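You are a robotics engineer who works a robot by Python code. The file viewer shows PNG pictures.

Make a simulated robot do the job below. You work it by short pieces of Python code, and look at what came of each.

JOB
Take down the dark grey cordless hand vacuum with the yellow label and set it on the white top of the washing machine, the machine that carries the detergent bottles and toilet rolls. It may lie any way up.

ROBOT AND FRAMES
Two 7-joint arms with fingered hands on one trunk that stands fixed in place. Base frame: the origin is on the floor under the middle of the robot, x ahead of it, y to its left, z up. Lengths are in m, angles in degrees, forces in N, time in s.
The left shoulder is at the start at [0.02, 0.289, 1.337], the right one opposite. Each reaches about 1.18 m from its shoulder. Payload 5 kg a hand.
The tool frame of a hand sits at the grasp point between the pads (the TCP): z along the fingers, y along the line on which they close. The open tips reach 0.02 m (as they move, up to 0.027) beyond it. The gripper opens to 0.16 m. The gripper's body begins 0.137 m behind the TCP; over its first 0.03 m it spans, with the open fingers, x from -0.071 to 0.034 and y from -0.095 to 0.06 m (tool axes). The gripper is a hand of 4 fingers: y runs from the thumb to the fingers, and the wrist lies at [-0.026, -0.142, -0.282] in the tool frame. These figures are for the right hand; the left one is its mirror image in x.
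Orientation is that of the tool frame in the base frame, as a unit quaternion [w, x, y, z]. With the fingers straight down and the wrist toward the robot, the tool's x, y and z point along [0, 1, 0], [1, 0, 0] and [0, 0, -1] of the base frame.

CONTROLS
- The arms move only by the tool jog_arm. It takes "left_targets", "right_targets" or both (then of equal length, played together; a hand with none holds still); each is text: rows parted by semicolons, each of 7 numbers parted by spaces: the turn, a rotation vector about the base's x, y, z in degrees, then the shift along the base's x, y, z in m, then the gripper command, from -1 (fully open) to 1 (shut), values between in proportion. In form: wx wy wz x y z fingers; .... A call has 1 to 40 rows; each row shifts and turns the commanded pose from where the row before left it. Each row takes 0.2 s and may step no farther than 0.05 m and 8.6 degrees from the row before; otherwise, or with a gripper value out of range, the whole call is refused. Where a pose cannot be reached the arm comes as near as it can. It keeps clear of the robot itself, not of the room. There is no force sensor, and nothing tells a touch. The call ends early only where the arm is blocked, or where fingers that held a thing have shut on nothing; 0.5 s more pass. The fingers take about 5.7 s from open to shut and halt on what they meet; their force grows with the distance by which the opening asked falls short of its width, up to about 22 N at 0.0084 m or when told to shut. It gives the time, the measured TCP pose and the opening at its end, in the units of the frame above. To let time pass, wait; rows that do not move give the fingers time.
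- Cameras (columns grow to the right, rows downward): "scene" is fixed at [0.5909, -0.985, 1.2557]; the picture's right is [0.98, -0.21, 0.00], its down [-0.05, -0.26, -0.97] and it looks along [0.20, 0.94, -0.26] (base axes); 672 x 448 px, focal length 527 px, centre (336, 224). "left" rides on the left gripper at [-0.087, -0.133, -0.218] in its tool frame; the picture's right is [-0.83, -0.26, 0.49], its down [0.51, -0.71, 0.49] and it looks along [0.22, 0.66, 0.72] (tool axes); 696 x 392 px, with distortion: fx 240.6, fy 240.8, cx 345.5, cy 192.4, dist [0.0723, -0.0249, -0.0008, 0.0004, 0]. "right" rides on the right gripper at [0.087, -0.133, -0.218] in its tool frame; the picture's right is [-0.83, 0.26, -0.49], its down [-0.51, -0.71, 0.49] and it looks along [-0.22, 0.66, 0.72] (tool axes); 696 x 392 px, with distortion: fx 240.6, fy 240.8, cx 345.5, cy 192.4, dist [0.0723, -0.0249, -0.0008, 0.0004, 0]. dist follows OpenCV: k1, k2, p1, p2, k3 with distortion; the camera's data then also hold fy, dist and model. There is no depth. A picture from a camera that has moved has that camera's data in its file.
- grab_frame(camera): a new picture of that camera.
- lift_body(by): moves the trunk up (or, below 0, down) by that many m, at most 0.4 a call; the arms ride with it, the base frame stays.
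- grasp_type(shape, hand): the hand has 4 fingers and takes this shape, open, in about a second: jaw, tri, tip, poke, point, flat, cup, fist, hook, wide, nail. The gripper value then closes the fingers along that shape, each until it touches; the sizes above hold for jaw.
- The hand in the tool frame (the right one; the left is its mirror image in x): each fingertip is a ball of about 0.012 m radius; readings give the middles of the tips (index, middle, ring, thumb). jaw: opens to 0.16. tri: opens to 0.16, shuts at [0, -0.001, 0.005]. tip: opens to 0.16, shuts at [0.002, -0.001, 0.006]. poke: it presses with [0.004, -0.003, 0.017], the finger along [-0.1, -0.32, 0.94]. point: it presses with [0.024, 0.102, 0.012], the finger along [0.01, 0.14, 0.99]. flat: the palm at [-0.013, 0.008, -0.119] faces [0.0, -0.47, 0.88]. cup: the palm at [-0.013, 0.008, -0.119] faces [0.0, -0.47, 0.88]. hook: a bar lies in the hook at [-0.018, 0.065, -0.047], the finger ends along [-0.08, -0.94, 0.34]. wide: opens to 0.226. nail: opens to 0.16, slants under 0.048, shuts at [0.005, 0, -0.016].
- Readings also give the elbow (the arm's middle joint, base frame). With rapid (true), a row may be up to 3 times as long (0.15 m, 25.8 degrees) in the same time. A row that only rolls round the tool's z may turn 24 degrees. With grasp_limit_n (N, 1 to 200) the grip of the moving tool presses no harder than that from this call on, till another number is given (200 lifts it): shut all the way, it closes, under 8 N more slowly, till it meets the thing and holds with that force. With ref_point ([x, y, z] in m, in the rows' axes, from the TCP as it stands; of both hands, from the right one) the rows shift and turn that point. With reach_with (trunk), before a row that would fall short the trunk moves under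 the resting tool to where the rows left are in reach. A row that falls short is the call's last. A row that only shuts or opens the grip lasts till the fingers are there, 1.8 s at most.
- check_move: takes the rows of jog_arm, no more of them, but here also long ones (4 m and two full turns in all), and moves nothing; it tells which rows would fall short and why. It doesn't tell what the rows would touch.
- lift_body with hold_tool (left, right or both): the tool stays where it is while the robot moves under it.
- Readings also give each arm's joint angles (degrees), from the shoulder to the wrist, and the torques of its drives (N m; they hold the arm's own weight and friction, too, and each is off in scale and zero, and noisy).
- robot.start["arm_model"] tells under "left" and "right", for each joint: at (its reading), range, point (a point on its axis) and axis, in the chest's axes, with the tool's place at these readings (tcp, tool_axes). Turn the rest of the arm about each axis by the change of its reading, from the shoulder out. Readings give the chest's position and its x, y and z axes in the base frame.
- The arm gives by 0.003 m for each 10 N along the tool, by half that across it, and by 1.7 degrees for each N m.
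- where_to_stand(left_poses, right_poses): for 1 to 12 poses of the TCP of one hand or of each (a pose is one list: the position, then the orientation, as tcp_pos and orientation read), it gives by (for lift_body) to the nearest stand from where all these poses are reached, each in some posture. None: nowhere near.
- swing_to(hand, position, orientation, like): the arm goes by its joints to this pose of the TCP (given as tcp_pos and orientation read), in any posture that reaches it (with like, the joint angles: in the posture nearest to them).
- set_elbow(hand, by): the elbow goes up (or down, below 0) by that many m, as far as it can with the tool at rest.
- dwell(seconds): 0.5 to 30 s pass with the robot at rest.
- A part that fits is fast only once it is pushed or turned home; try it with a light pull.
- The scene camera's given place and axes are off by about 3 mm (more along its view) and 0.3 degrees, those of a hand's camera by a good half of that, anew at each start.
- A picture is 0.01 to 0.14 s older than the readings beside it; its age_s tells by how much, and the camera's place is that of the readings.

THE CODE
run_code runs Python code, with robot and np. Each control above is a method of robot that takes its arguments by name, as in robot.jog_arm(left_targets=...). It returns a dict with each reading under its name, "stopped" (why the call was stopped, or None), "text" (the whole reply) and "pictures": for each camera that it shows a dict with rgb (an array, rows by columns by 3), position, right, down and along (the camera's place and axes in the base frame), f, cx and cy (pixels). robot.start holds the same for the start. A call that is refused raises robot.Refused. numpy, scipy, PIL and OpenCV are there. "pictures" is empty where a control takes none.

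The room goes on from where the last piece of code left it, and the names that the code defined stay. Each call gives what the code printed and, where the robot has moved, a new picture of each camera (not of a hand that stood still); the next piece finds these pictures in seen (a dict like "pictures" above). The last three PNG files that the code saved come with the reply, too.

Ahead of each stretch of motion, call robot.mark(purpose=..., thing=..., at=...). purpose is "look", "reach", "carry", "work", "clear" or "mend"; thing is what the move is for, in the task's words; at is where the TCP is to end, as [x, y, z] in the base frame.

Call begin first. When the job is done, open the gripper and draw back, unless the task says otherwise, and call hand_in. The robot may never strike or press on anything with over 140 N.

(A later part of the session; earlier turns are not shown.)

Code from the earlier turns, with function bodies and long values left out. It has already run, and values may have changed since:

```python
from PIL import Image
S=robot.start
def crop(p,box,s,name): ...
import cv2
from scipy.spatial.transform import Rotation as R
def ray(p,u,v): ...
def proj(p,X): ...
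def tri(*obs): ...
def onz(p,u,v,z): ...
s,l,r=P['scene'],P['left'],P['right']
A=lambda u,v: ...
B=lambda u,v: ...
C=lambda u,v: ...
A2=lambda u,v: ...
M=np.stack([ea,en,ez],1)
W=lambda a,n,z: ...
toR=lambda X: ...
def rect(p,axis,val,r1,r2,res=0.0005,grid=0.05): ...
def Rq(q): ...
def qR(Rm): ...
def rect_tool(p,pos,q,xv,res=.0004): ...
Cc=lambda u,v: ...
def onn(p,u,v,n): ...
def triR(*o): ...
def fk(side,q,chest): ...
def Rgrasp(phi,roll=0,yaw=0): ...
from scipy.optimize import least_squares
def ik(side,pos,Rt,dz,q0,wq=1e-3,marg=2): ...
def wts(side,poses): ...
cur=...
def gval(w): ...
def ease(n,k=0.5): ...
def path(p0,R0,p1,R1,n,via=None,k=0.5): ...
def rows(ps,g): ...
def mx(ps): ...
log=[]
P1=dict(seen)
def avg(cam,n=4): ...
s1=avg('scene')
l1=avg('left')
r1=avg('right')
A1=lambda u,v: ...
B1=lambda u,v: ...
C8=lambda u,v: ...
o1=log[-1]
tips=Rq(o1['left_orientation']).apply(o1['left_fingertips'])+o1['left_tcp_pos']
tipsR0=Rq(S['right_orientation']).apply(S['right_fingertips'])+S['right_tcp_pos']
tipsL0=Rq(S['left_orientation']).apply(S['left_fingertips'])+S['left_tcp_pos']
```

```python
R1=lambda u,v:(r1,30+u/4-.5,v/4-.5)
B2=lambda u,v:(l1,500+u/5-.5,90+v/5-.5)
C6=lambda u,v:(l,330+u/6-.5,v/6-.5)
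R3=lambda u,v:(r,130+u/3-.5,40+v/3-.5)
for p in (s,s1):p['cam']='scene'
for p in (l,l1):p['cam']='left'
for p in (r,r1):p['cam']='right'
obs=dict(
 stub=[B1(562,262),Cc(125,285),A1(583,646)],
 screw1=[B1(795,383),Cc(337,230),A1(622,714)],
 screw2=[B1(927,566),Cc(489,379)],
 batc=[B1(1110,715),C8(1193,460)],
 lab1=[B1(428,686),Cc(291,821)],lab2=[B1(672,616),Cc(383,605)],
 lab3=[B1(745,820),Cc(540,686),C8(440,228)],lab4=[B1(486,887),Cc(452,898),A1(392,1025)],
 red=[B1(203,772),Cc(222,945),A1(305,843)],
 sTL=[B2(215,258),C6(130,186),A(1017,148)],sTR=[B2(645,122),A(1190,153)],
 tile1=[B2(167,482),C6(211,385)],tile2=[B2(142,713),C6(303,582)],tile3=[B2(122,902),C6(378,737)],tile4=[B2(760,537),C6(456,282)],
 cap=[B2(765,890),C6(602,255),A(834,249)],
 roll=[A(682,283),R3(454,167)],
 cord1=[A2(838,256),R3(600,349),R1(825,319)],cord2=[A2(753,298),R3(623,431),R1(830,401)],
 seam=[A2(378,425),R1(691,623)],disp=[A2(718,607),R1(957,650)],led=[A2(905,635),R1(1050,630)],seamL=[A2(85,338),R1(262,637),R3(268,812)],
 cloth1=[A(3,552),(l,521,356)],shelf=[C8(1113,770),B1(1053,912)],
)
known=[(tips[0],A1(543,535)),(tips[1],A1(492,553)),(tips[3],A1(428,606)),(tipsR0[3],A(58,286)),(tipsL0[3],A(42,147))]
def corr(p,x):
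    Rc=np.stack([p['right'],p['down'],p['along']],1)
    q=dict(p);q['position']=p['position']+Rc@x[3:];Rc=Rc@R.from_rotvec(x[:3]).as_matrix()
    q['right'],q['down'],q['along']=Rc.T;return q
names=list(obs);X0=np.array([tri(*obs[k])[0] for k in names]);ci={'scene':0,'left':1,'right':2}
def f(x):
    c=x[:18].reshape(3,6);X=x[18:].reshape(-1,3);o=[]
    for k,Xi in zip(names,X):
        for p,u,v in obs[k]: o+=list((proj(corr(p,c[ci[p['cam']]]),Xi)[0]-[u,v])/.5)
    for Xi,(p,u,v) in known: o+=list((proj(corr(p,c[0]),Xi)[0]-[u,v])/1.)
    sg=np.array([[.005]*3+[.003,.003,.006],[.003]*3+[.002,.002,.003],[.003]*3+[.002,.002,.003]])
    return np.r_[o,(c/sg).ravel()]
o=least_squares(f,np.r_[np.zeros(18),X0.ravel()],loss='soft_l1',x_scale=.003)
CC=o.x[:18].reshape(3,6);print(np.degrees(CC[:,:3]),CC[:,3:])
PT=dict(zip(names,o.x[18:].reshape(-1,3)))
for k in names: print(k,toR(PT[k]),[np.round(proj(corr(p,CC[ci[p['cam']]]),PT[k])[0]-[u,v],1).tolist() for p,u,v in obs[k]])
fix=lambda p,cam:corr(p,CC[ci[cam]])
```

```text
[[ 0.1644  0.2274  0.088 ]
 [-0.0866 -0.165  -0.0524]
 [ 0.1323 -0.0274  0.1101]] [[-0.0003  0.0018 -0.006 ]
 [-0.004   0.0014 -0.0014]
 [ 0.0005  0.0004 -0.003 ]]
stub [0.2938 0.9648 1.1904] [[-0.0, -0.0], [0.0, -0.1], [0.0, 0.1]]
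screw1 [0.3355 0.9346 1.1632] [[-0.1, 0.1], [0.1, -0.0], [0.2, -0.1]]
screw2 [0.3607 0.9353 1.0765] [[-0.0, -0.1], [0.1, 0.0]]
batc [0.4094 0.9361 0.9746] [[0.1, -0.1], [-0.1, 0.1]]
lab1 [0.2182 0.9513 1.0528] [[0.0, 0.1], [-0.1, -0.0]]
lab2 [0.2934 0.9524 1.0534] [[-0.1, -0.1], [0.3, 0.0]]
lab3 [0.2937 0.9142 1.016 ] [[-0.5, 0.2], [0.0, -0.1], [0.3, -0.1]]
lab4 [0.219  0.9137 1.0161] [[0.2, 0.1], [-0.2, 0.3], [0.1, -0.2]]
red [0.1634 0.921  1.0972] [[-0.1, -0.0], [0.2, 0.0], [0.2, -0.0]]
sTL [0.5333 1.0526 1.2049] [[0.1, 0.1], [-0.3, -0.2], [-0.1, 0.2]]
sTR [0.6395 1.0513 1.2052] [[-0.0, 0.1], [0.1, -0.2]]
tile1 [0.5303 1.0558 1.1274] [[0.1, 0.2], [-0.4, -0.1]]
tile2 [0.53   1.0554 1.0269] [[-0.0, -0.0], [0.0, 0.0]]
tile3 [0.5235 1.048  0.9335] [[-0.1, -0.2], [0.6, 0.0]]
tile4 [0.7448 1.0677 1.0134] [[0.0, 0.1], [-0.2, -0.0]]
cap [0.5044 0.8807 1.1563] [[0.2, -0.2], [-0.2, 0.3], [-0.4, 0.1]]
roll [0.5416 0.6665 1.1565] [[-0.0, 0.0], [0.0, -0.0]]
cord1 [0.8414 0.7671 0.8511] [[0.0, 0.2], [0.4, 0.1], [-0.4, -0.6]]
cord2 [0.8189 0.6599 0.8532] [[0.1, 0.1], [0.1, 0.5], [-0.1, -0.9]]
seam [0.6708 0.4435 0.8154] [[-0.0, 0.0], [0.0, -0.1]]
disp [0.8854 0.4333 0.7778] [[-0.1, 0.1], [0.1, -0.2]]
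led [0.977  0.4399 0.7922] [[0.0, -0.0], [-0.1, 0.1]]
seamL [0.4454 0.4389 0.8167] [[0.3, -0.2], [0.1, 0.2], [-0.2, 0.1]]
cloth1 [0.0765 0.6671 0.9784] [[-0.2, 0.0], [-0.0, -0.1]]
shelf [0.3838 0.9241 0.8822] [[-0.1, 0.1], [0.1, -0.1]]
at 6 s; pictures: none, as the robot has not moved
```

```python
sF,s1F,lF,l1F,rF,r1F=fix(s,'scene'),fix(s1,'scene'),fix(l,'left'),fix(l1,'left'),fix(r,'right'),fix(r1,'right')
FX=lambda o:(fix(o[0],o[0]['cam']),o[1],o[2])
for n_,uv in dict(h1=(432,792),h2=(535,760),h3=(432,865),h4=(545,832),m1=(290,765),m2=(430,765),bt=(720,650),bt2=(748,780),cb=(350,1137)).items(): print(n_,onn(*FX(A1(*uv)),.965))
for n_,uv in dict(b1=(830,265),b2=(970,480),b3=(1105,695),b4=(668,345),b5=(890,635)).items(): print(n_,onn(*FX(B1(*uv)),.938))
for n_,uv in dict(b1=(985,0),b2=(1193,440)).items(): print(n_,onn(*FX(C8(*uv)),.938))
def circ(c,ax,rad,n=32):
    ax=np.array(ax,float);ax/=np.linalg.norm(ax);u=np.cross(ax,[0,1,0]);u/=np.linalg.norm(u);v=np.cross(ax,u)
    t=np.linspace(0,2*np.pi,n+1);return np.array(c)+rad*(np.outer(np.cos(t),u)+np.outer(np.sin(t),v))
n0=.965
def box(c,ang,h):
    Rm=R.from_euler('y',-ang,degrees=True);o=[]
    for i in range(3):
        for a in (-1,1):
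            for b in (-1,1):
                e=np.zeros((2,3));e[:,i]=(-1,1);e[:,(i+1)%3]=a;e[:,(i+2)%3]=b
                e=np.linspace(e[0],e[1],12)
                o.append(Rm.apply(e*h)+c)
    return o
model=[circ((.294,n0,1.190),(0,0,1),.023),circ((.294,n0,1.145),(0,0,1),.023),
 circ((.163,n0,1.133),(0,0,1),.036),circ((.163,n0,1.06),(0,0,1),.036),
 circ((.212,n0,1.002),(1,0,0),.056),circ((.155,n0,1.002),(1,0,0),.056),circ((.122,n0,1.002),(1,0,0),.036),circ((.378,n0,1.002),(1,0,0),.054)]
model+=box((.363,n0,1.076),15.8,(.0195,.0305,.114))+box((.26,n0,1.118),15.8,(.07,.02,.014))
def over(p,curves,bx,sc,name,T=lambda c:c@M.T,col=(0,255,255)):
    im=np.array(Image.fromarray(p['rgb']).crop(bx).resize((int((bx[2]-bx[0])*sc),int((bx[3]-bx[1])*sc)),Image.LANCZOS))
    for c in curves:
        uv=(proj(p,T(c))+.5-bx[:2])*sc
        cv2.polylines(im,[np.round(uv*8).astype(np.int32)],False,col,1,cv2.LINE_AA,3)
    if name: Image.fromarray(im).save(name)
    return im
over(l1F,model,(280,190,520,392),5,'a.png')
a=over(s1F,model,(265,90,385,200),7,None);b=over(lF,model,(310,85,440,261),4.375,None)
Image.fromarray(np.hstack([a,b[:770]])).save('b.png')
Image.fromarray(np.hstack([rect(p,'z',.85,(.55,1.07),(.38,.9),res=.001) for p in (s1F,rF,r1F)])).save('c.png')
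```

```text
h1 [0.2062 0.965  1.1199]
h2 [0.2664 0.965  1.1377]
h3 [0.2055 0.965  1.085 ]
h4 [0.2719 0.965  1.1045]
m1 [0.1193 0.965  1.1289]
m2 [0.2052 0.965  1.1327]
bt [0.3673 0.965  1.1905]
bt2 [0.3826 0.965  1.1338]
cb [0.1517 0.965  0.9456]
b1 [0.3485 0.938  1.1942]
b2 [0.3748 0.938  1.1042]
b3 [0.409  0.938  0.9825]
b4 [0.3102 0.938  1.1834]
b5 [0.3495 0.938  1.0429]
b1 [0.3838 0.938  1.0732]
b2 [0.4102 0.938  0.979 ]
at 6 s; pictures: a.png, b.png, c.png
```

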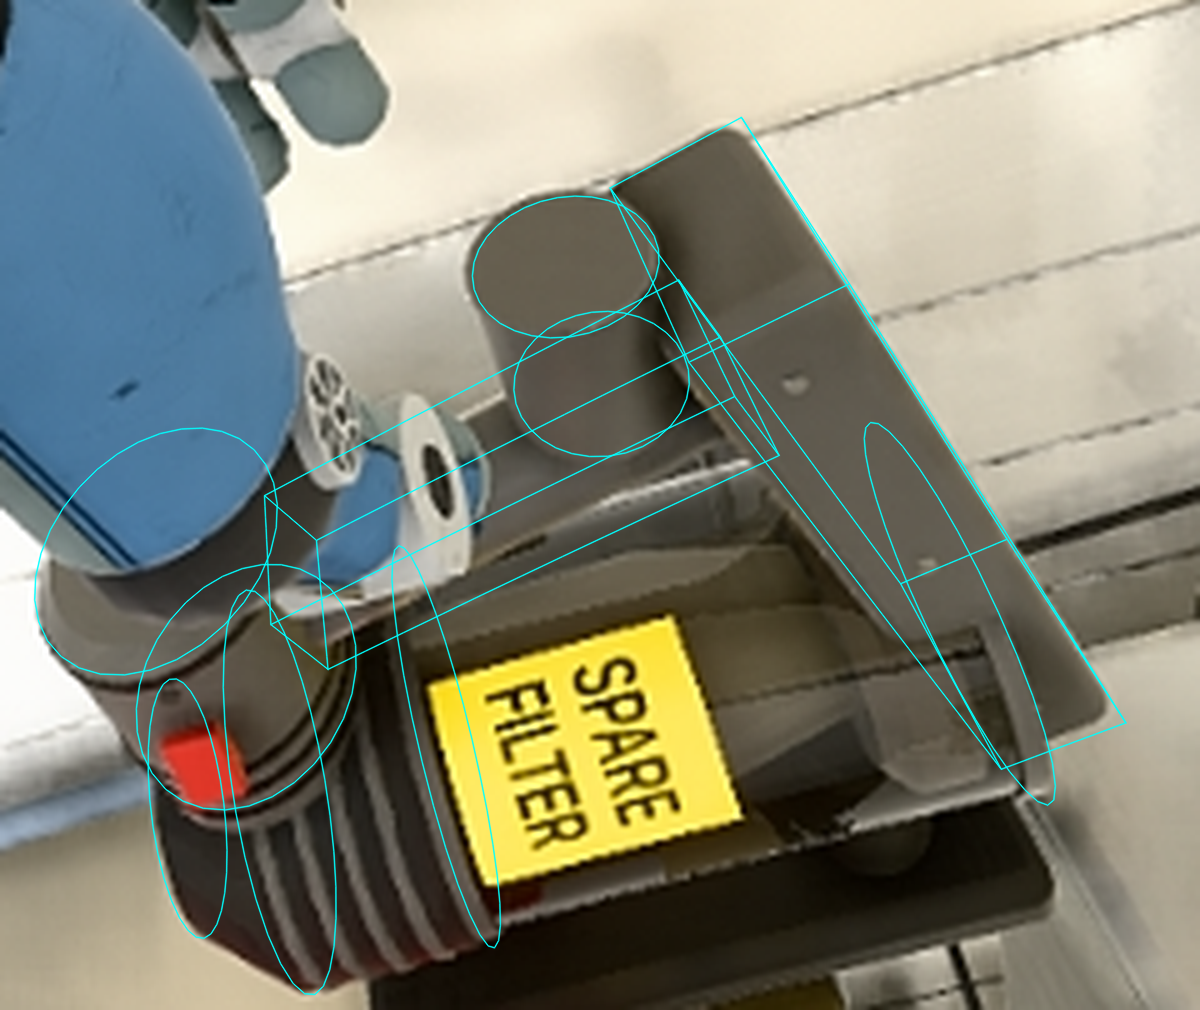

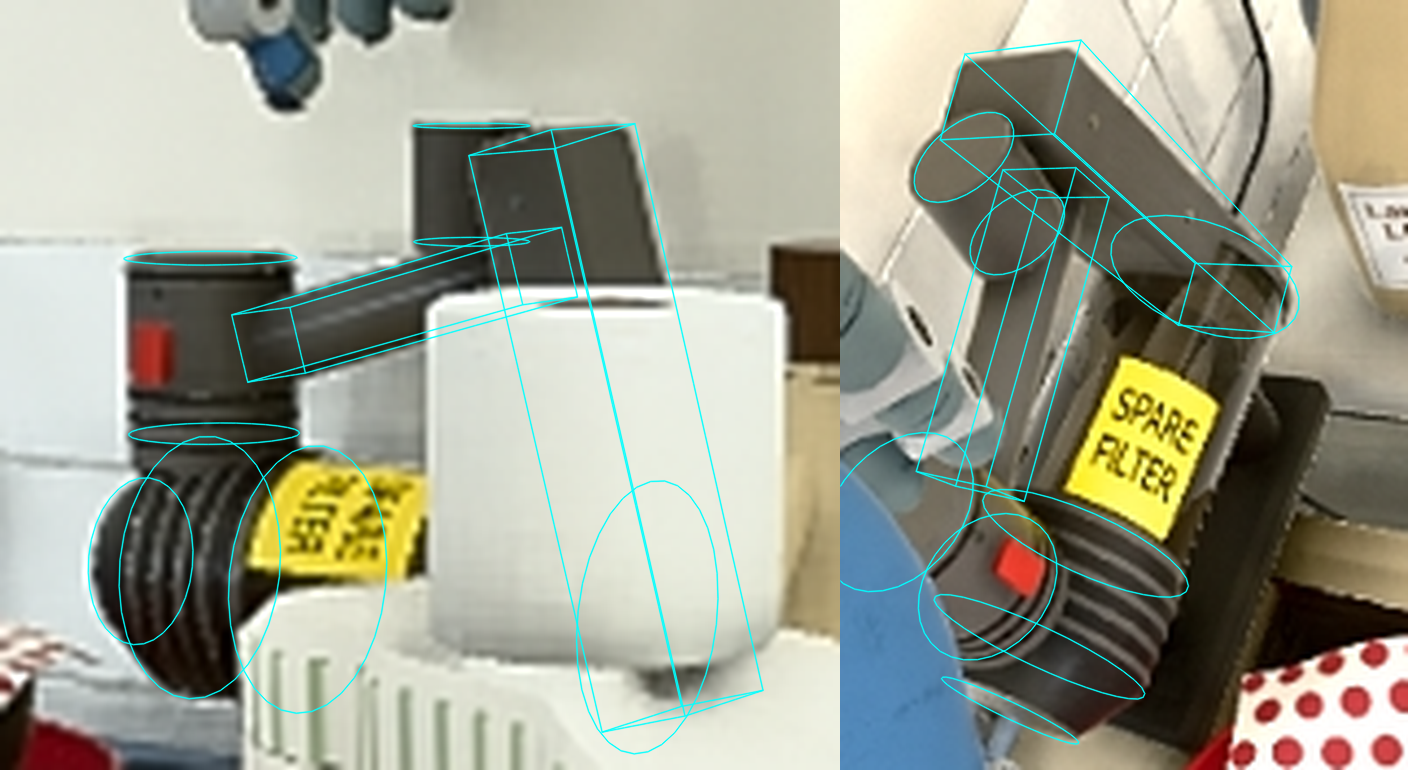

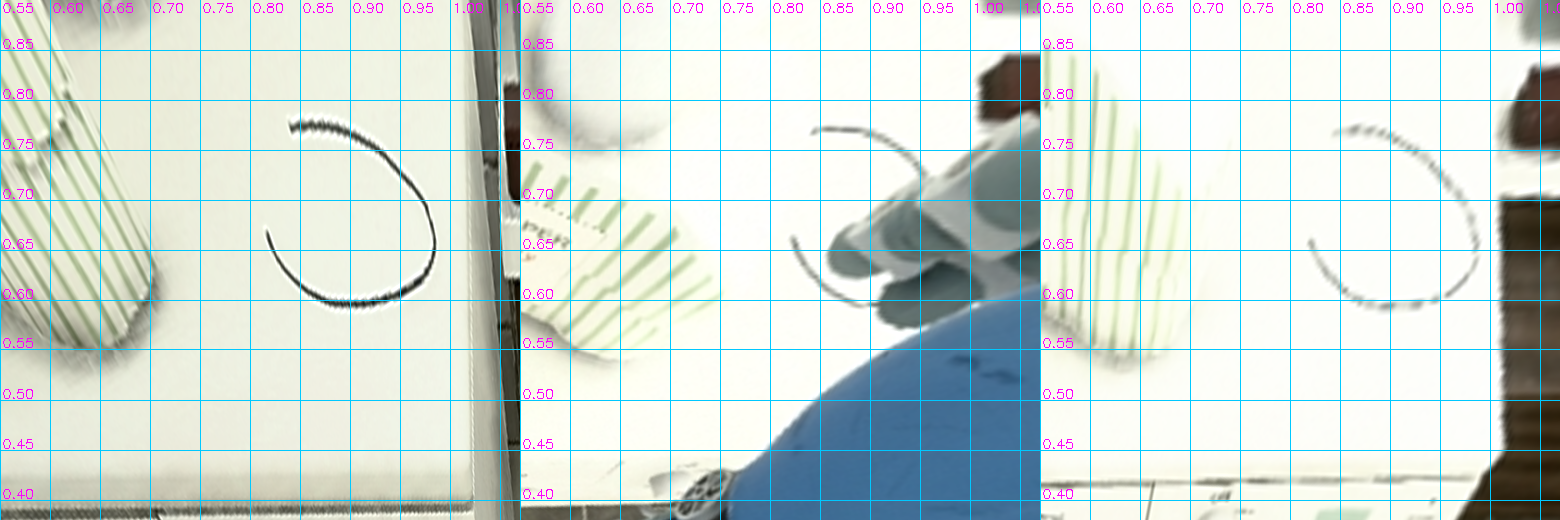

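```python
tp,tR=np.array(o1['left_tcp_pos']),Rq(o1['left_orientation'])
toT=lambda X:tR.inv().apply(X-tp)
for k,ob in dict(thIP=[A1(408,537),B1(434,482)],thMCP=[A1(362,415),B1(338,410)],PIP=[A1(540,381),(l1,330,161)],DIP=[A1(560,471),(l1,347,188)]).items():
    X,e=tri(*[FX(x) for x in ob]);print(k,toT(X),e)
crop(l1,(230,100,400,330),5,'a.png')
im=rect_tool(sF,np.array(S['right_tcp_pos']),S['right_orientation'],-0.06)
im2=rect_tool(sF,np.array(S['right_tcp_pos']),S['right_orientation'],0.0)
Image.fromarray(np.hstack([im,im2])).save('b.png')
```

```text
thIP [-0.0152 -0.061  -0.0266] [[0.0, 0.0], [-0.0, -0.0]]
thMCP [-0.025  -0.0692 -0.0823] [[0.4, -0.1], [-0.9, 1.4]]
PIP [-0.0303  0.063  -0.0577] [[0.2, -0.2], [-0.2, 0.7]]
DIP [-0.0265  0.0549 -0.0171] [[-0.0, 0.1], [0.0, -0.1]]
at 6 s; pictures: a.png, b.png
```

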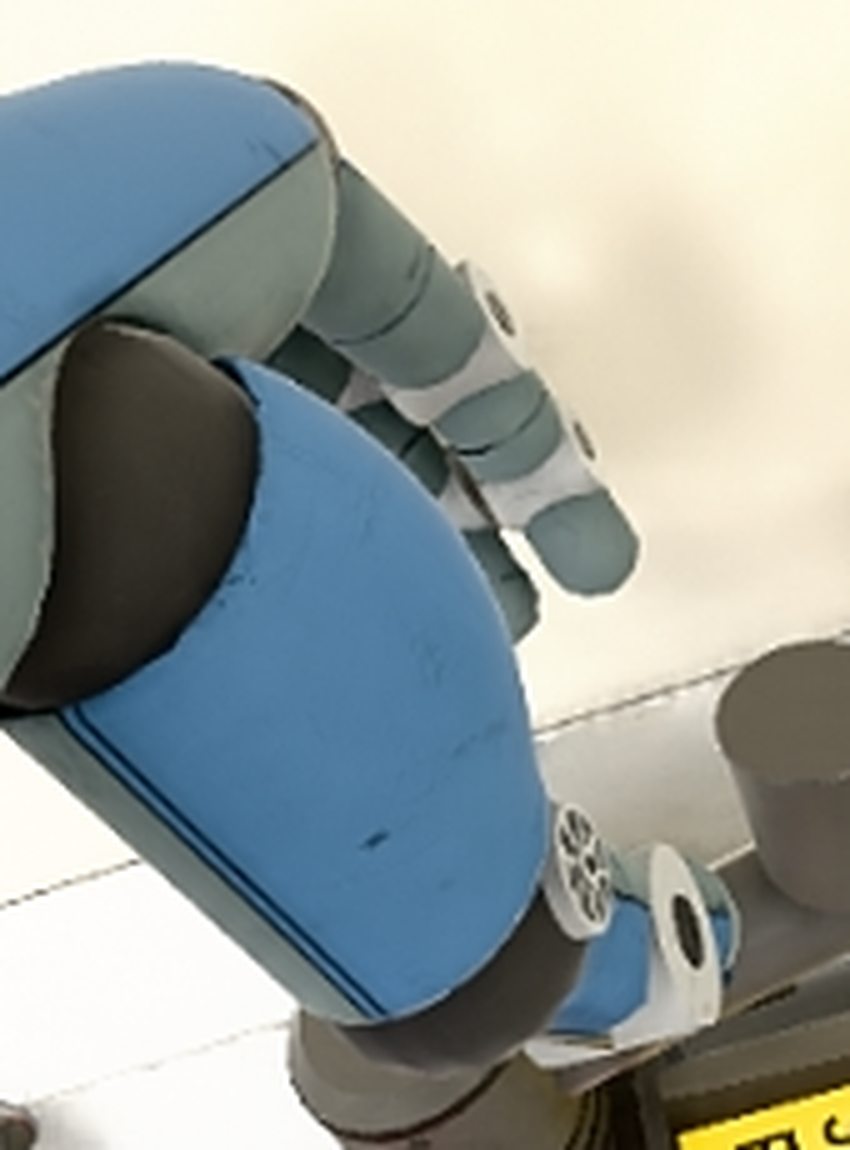

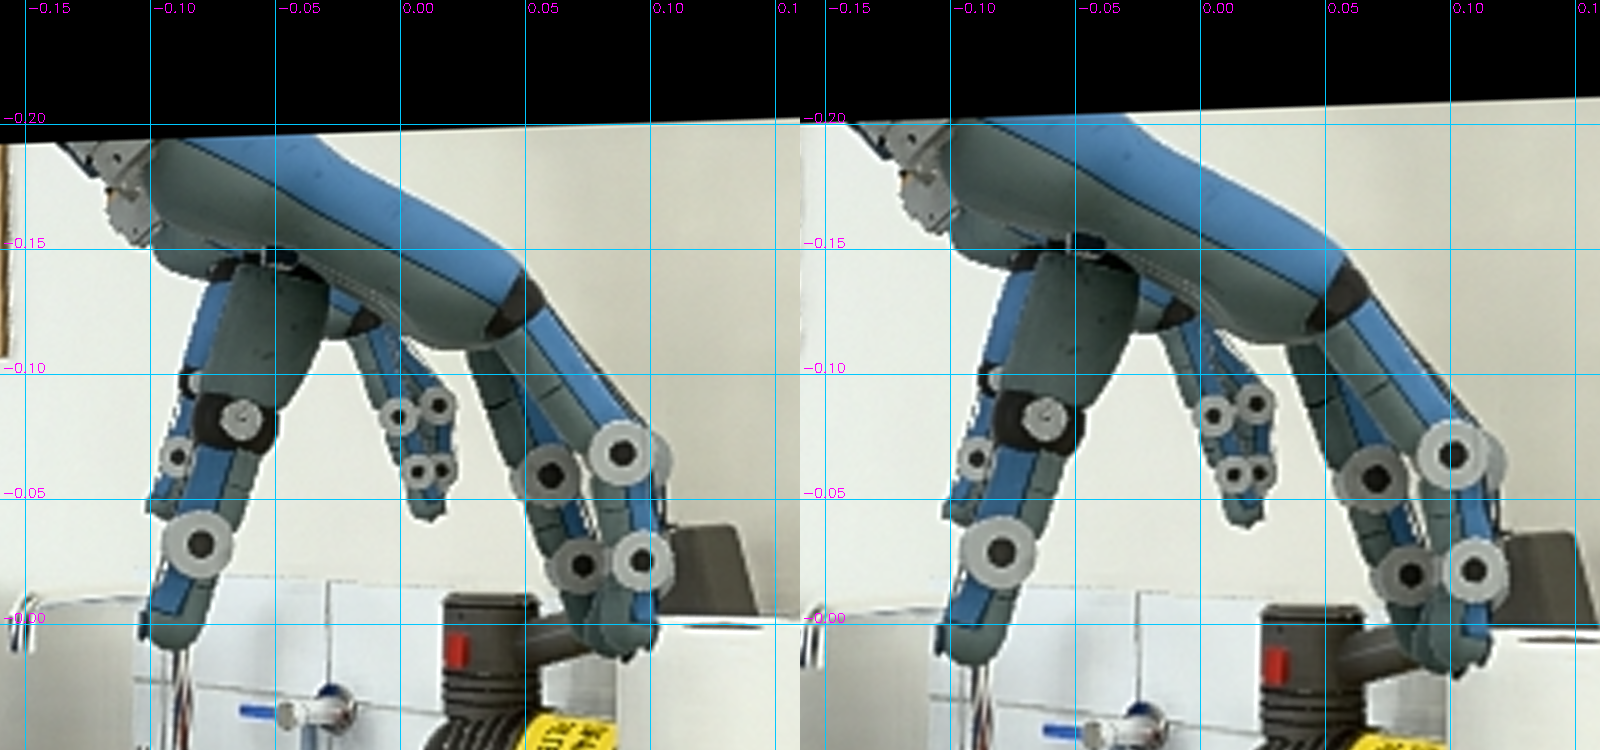

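```python
Rg=Rgrasp(17,-24)
hc=W(.273,.965,1.1222)
pg=hc+0.004*Rg.apply([0,0,1])-[0,0,.001]
PL=path(*cur['left'],pg,Rg,10,via=W(.250,.974,1.205))
for p,Rm in PL: print(toR(p),toR(p+Rm.apply(o1['left_fingertips'][0])),toR(p+Rm.apply(o1['left_fingertips'][2])),toR(p+Rm.apply(o1['left_fingertips'][3])))
c=robot.check_move(left_targets=rows(PL,gval(.066)));print(c['text'])
if 'every row is in reach' in c['text']:
    robot.mark(purpose='reach',thing='dark grey cordless hand vacuum',at=list(map(float,pg)))
    o=robot.jog_arm(left_targets=rows(PL,gval(.066)));log.append(o)
    print(o['text']);cur['left']=PL[-1]
    print(toR(o['left_tcp_pos']),toR(pg))
    s2=fix(avg('scene'),'scene');l2=fix(avg('left'),'left')
    over(l2,model,(230,100,560,392),4,'a.png');crop(s2,(255,60,385,200),7,'b.png')
```

```text
[0.247 0.945 1.228] [0.2544 0.9891 1.2387] [0.1972 0.9886 1.2298] [0.2522 0.9017 1.2095]
[0.2475 0.9486 1.2248] [0.2548 0.9927 1.2356] [0.1977 0.9922 1.226 ] [0.2528 0.9053 1.2064]
[0.2484 0.953  1.2195] [0.2556 0.9971 1.2303] [0.1987 0.9966 1.22  ] [0.254  0.9096 1.2013]
[0.25   0.9575 1.2119] [0.257  1.0017 1.2227] [0.2003 1.0012 1.2114] [0.2558 0.9141 1.1938]
[0.2523 0.9616 1.2016] [0.2591 1.0058 1.2125] [0.2026 1.0053 1.2002] [0.2585 0.9182 1.1837]
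[0.2554 0.9648 1.1889] [0.262  1.009  1.1998] [0.2058 1.0086 1.1864] [0.2619 0.9213 1.1712]
[0.2591 0.9669 1.1743] [0.2656 1.0111 1.1852] [0.2096 1.0106 1.1707] [0.2659 0.9234 1.1568]
[0.2633 0.9678 1.1585] [0.2696 1.012  1.1695] [0.2139 1.0116 1.1539] [0.2704 0.9242 1.1412]
[0.2676 0.9677 1.1428] [0.2737 1.012  1.1538] [0.2183 1.0115 1.1373] [0.2749 0.9241 1.1257]
[0.2715 0.967  1.1286] [0.2775 1.0113 1.1396] [0.2223 1.0109 1.1224] [0.279  0.9234 1.1117]
[0.2746 0.9662 1.1177] [0.2805 1.0105 1.1288] [0.2254 1.01   1.111 ] [0.2822 0.9226 1.1009]
every row is in reach
left fingertips at the last pose, as now bent (base frame): [[0.918, 0.505, 1.13], [0.9, 0.524, 1.118], [0.879, 0.544, 1.112], [0.856, 0.442, 1.102]]
t: 10.0
left_tcp_pos: [0.8823, 0.4777, 1.1187]
left_orientation: [0.243, 0.349, 0.904, 0.055]
left_width: 0.0664
left_shape: jaw
left_fingertips: [[-0.0099, 0.0446, 0.0056], [0.0188, 0.0467, 0.0063], [0.0476, 0.046, -0.0004], [-0.0002, -0.0471, 0.0049]]
left_joint angles: [132.1, -3.6, -19.1, 95.9, 19.0, 16.7, 33.6]
left_joint torques: [49.45, -0.79, -9.83, -16.9, 0.19, 4.74, 0.05]
left_elbow: [0.3744, 0.2726, 1.6123]
right_tcp_pos: [0.4579, -0.5201, 1.3013]
right_orientation: [-0.001, 0.705, 0.709, -0.001]
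right_width: 0.1596
right_shape: jaw
right_fingertips: [[0.0111, 0.0907, 0.0055], [-0.019, 0.0917, 0.0062], [-0.0483, 0.0934, -0.0003], [-0.0003, -0.0933, 0.0027]]
right_joint angles: [169.7, -11.8, -52.9, 125.2, 62.8, -49.3, -89.1]
right_joint torques: [23.67, -8.95, -8.25, -16.24, 2.66, -0.35, -0.05]
right_elbow: [0.1179, -0.2259, 1.7707]
left joints allow a turn about the tool's z of: [160.0, -120.0]
trunk travel left (down, up): [-0.338, 0.352]
chest position: [0.008, -0.0018, 1.337]
chest axes: [[1.0, 0.0, -0.0067], [0.0, 1.0, 0.0002], [0.0067, -0.0002, 1.0]]
[0.2743 0.9651 1.1187] [0.2746 0.9662 1.1177]
at 10 s; pictures: scene, left, a.png, b.png
```

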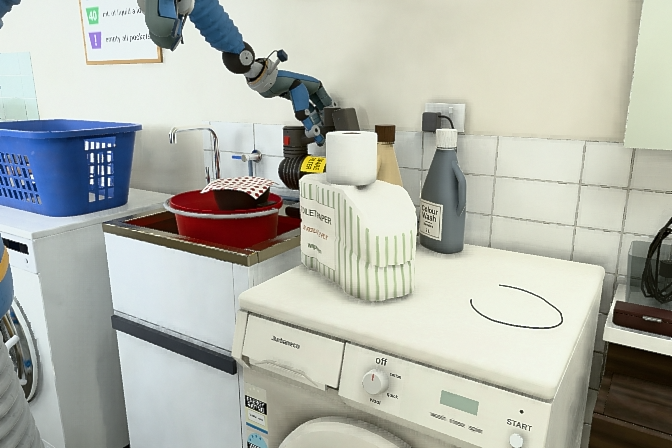

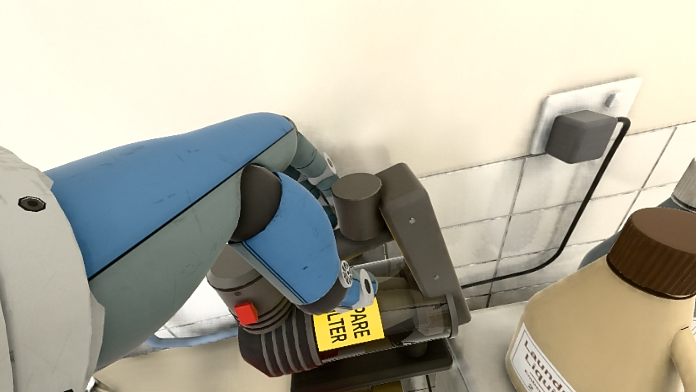

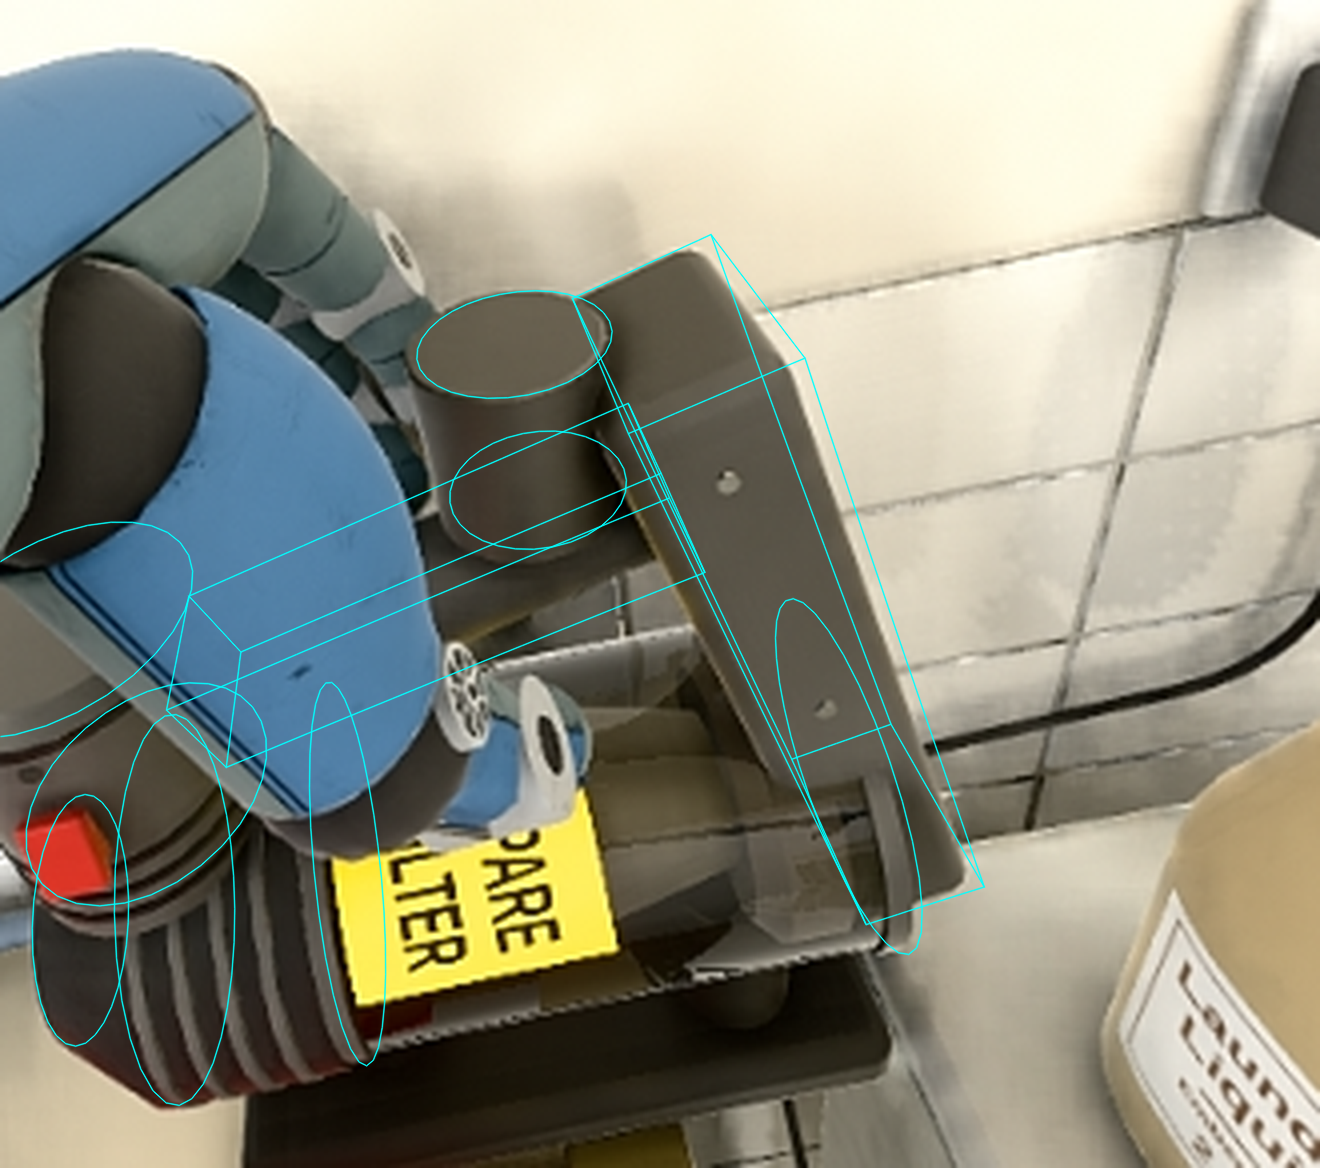

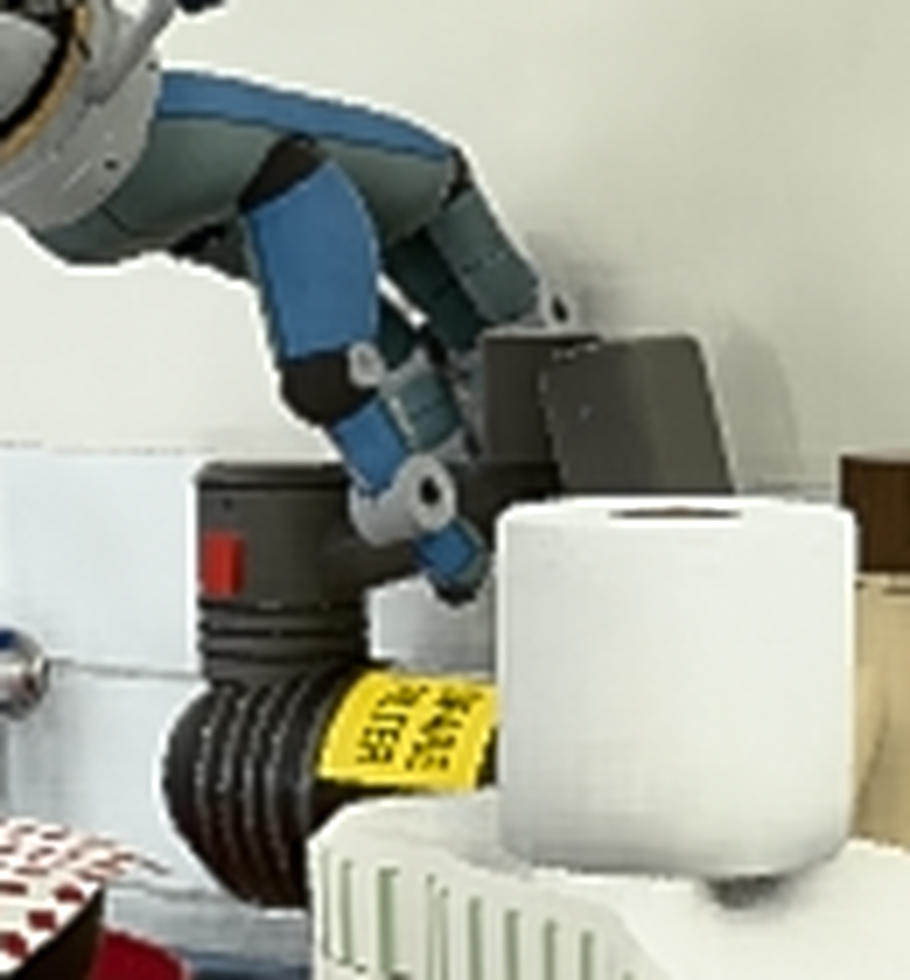

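```python
L2=lambda u,v:(l2,230+u/4-.5,100+v/4-.5)
hd=np.array([np.cos(np.radians(16.3)),0,np.sin(np.radians(16.3))]);td=np.array([-hd[2],0,hd[0]])
sil=[FX(A1(432,792)),FX(A1(535,760)),FX(A1(432,865)),FX(A1(545,832)),FX(B1(455,418)),FX(B1(500,398)),FX(B1(570,520)),FX(B1(720,438)),FX(B1(330,645)),FX(Cc(160,490)),FX(Cc(135,590)),FX(Cc(305,440)),FX(Cc(235,700)),L2(520,622),L2(640,565),L2(450,655)]
for ob in sil:
    o_,d_=ray(*ob);o_=toR(o_)-[.273,.965,1.1222];d_=toR(d_)
    o2=np.array([o_[1],o_@td]);d2=np.array([d_[1],d_@td]);d2/=np.linalg.norm(d2)
    c_=o2-(o2@d2)*d2
    print(round(np.degrees(np.arctan2(c_[1],c_[0]))),round(np.linalg.norm(c_),4))
print([ (k,(proj(l2,PT[k])[0]+.5-[230,100])*4) for k in ('screw1','screw2','stub','lab3','lab4','red')])
```

```text
96 0.0165
96 0.0166
-86 0.0167
-86 0.0166
41 0.0185
41 0.0177
-145 0.0177
-145 0.0157
-145 0.0192
42 0.0178
42 0.017
-142 0.017
-142 0.0174
-137 0.019
-136 0.0173
-137 0.0199
[('screw1', array([732.7492, 474.6955])), ('screw2', array([830.8062, 702.7792])), ('stub', array([511.484 , 338.9475])), ('lab3', array([622.5913, 947.4325])), ('lab4', array([ 363.277 , 1000.8231])), ('red', array([ 66.3863, 853.7402]))]
at 10 s; pictures: none, as the robot has not moved
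```

```python
o=robot.jog_arm(left_targets='0 0 0 0 0 0 1');log.append(o)
def show(o,side='left'):
    print('stopped',o['stopped'],'t',o['t']);print('\n'.join(x for x in o['text'].split('\n') if not x.startswith(('right' if side=='left' else 'left' if side=='right' else '#','chest axes','t:'))))
    for sd in ('left','right'):
        if side in (sd,'both'): print(sd,'room',toR(o[sd+'_tcp_pos']),'cmd',toR(cur[sd][0]),'rot err',toR(np.degrees((Rq(o[sd+'_orientation'])*cur[sd][1].inv()).as_rotvec())))
show(o)
s3=fix(avg('scene'),'scene');l3=fix(avg('left'),'left')
over(l3,model,(230,100,560,392),4,'a.png');crop(s3,(255,60,385,200),7,'b.png')
```

```text
stopped None t 12.3
left_tcp_pos: [0.8818, 0.4786, 1.1181]
left_orientation: [0.245, 0.35, 0.903, 0.057]
left_width: 0.0276
left_shape: jaw
left_fingertips: [[-0.0107, 0.0261, 0.007], [0.0186, 0.0267, 0.006], [0.0491, 0.0275, 0.0015], [0.0003, -0.0271, 0.0047]]
left_joint angles: [132.1, -3.3, -18.8, 96.2, 18.6, 17.5, 33.6]
left_joint torques: [49.93, -2.71, -8.32, -17.38, -0.03, 4.24, 0.15]
left_elbow: [0.3749, 0.2742, 1.6144]
left joints allow a turn about the tool's z of: [160.0, -120.0]
trunk travel left (down, up): [-0.338, 0.352]
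chest position: [0.0083, -0.0015, 1.337]
left room [0.2733 0.9654 1.1181] cmd [0.2746 0.9662 1.1177] rot err [ 0.3857  0.2896 -0.1861]
at 12 s; pictures: scene, left, a.png, b.png
```

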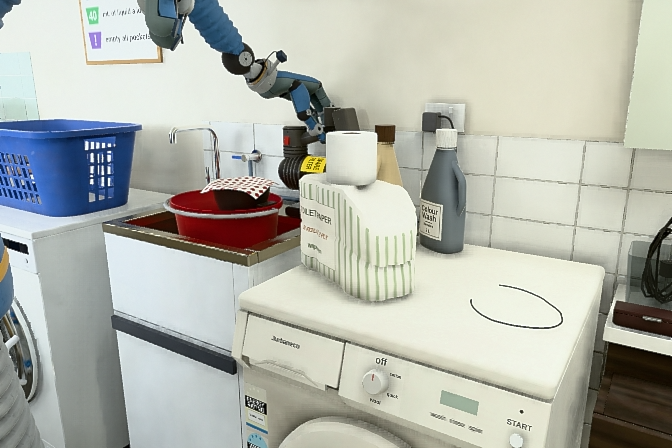

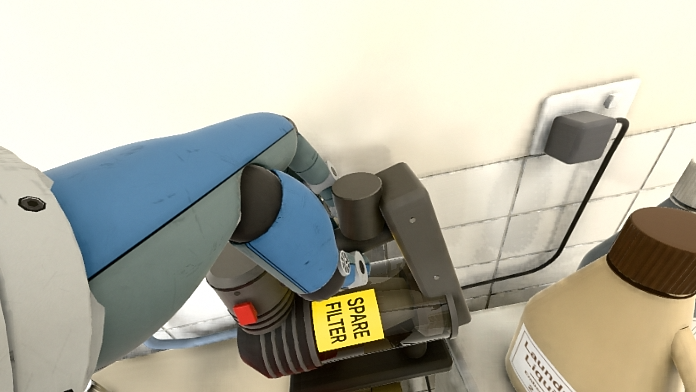

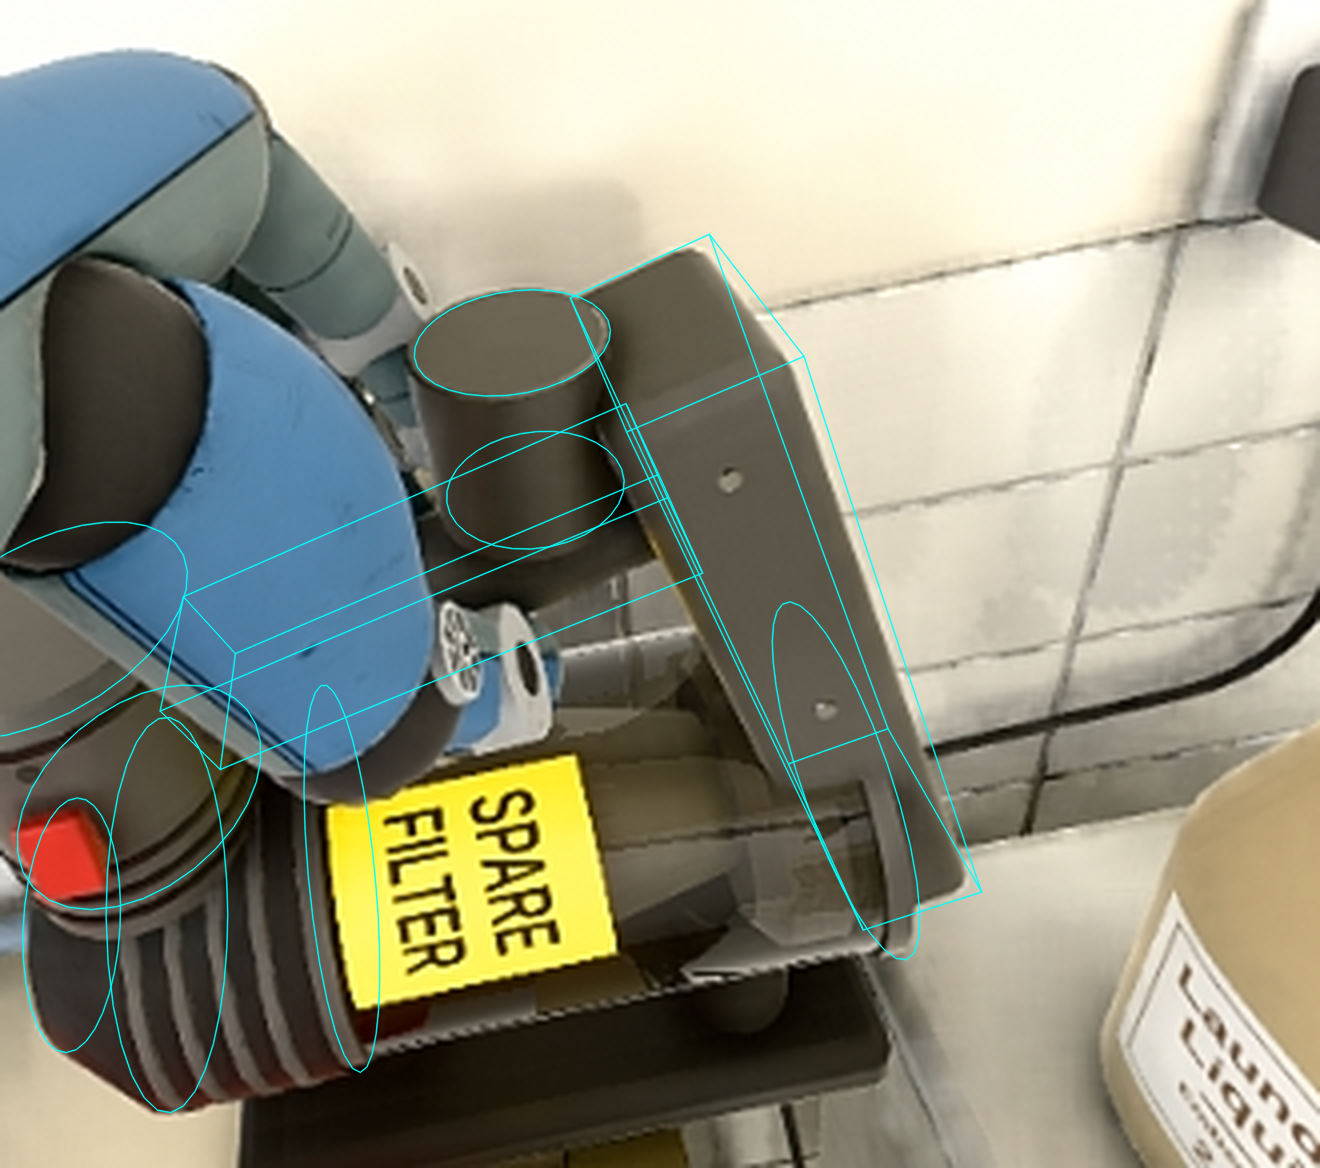

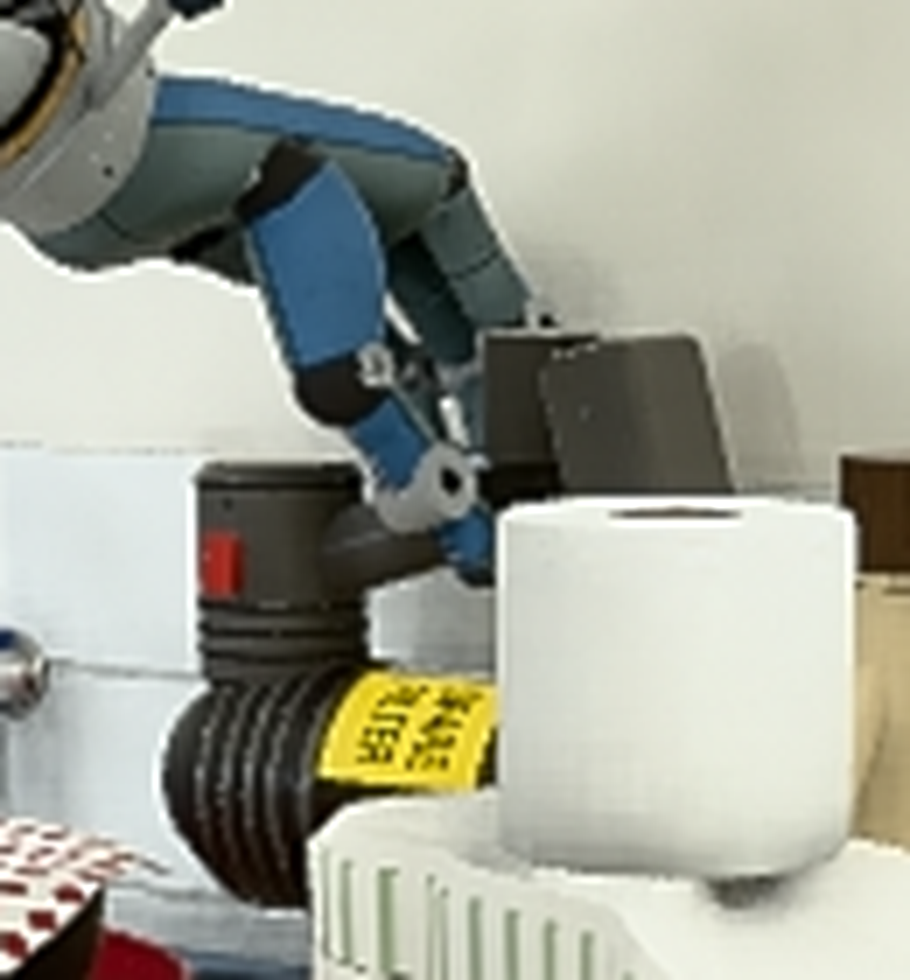

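```python
og=log[-1]
p0,R0=cur['left']
p1=p0+W(0,-.012,.08)
PL=path(p0,R0,p1,R0,8,via=p0+W(0,0,.04),k=.8)
robot.mark(purpose='carry',thing='dark grey cordless hand vacuum',at=list(map(float,p1)))
o=robot.jog_arm(left_targets=rows(PL,1));log.append(o);cur['left']=PL[-1]
show(o)
# vacuum (dock room coords) -> tool
gp,gR=np.array(log[-3]['left_tcp_pos']),Rq(log[-3]['left_orientation'])
inhand=lambda c:gR.inv().apply(c@M.T-gp)
def Tnow(o,side='left'): return lambda c:Rq(o[side+'_orientation']).apply(inhand(c))+o[side+'_tcp_pos']
s4=fix(avg('scene'),'scene');l4=fix(avg('left'),'left')
over(l4,model,(200,100,530,392),4,'a.png',Tnow(o));over(s4,model,(255,40,395,210),6,'b.png',Tnow(o))
```

```text
stopped None t 14.8
left_tcp_pos: [0.8737, 0.4696, 1.1979]
left_orientation: [0.246, 0.348, 0.903, 0.055]
left_width: 0.026
left_shape: jaw
left_fingertips: [[-0.0107, 0.0261, 0.007], [0.0196, 0.0261, 0.006], [0.0489, 0.0267, -0.0006], [-0.0003, -0.0291, 0.0048]]
left_joint angles: [139.8, -5.8, -20.1, 97.8, 19.4, 10.7, 32.7]
left_joint torques: [58.41, -4.37, -12.9, -24.59, 0.42, 8.0, 0.4]
left_elbow: [0.3319, 0.2572, 1.6577]
left joints allow a turn about the tool's z of: [60.0, -120.0]
trunk travel left (down, up): [-0.338, 0.352]
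chest position: [0.0098, 0.0003, 1.3356]
left room [0.2741 0.9533 1.1979] cmd [0.2746 0.9542 1.1977] rot err [ 0.2001  0.0476 -0.0415]
at 15 s; pictures: scene, left, a.png, b.png
```

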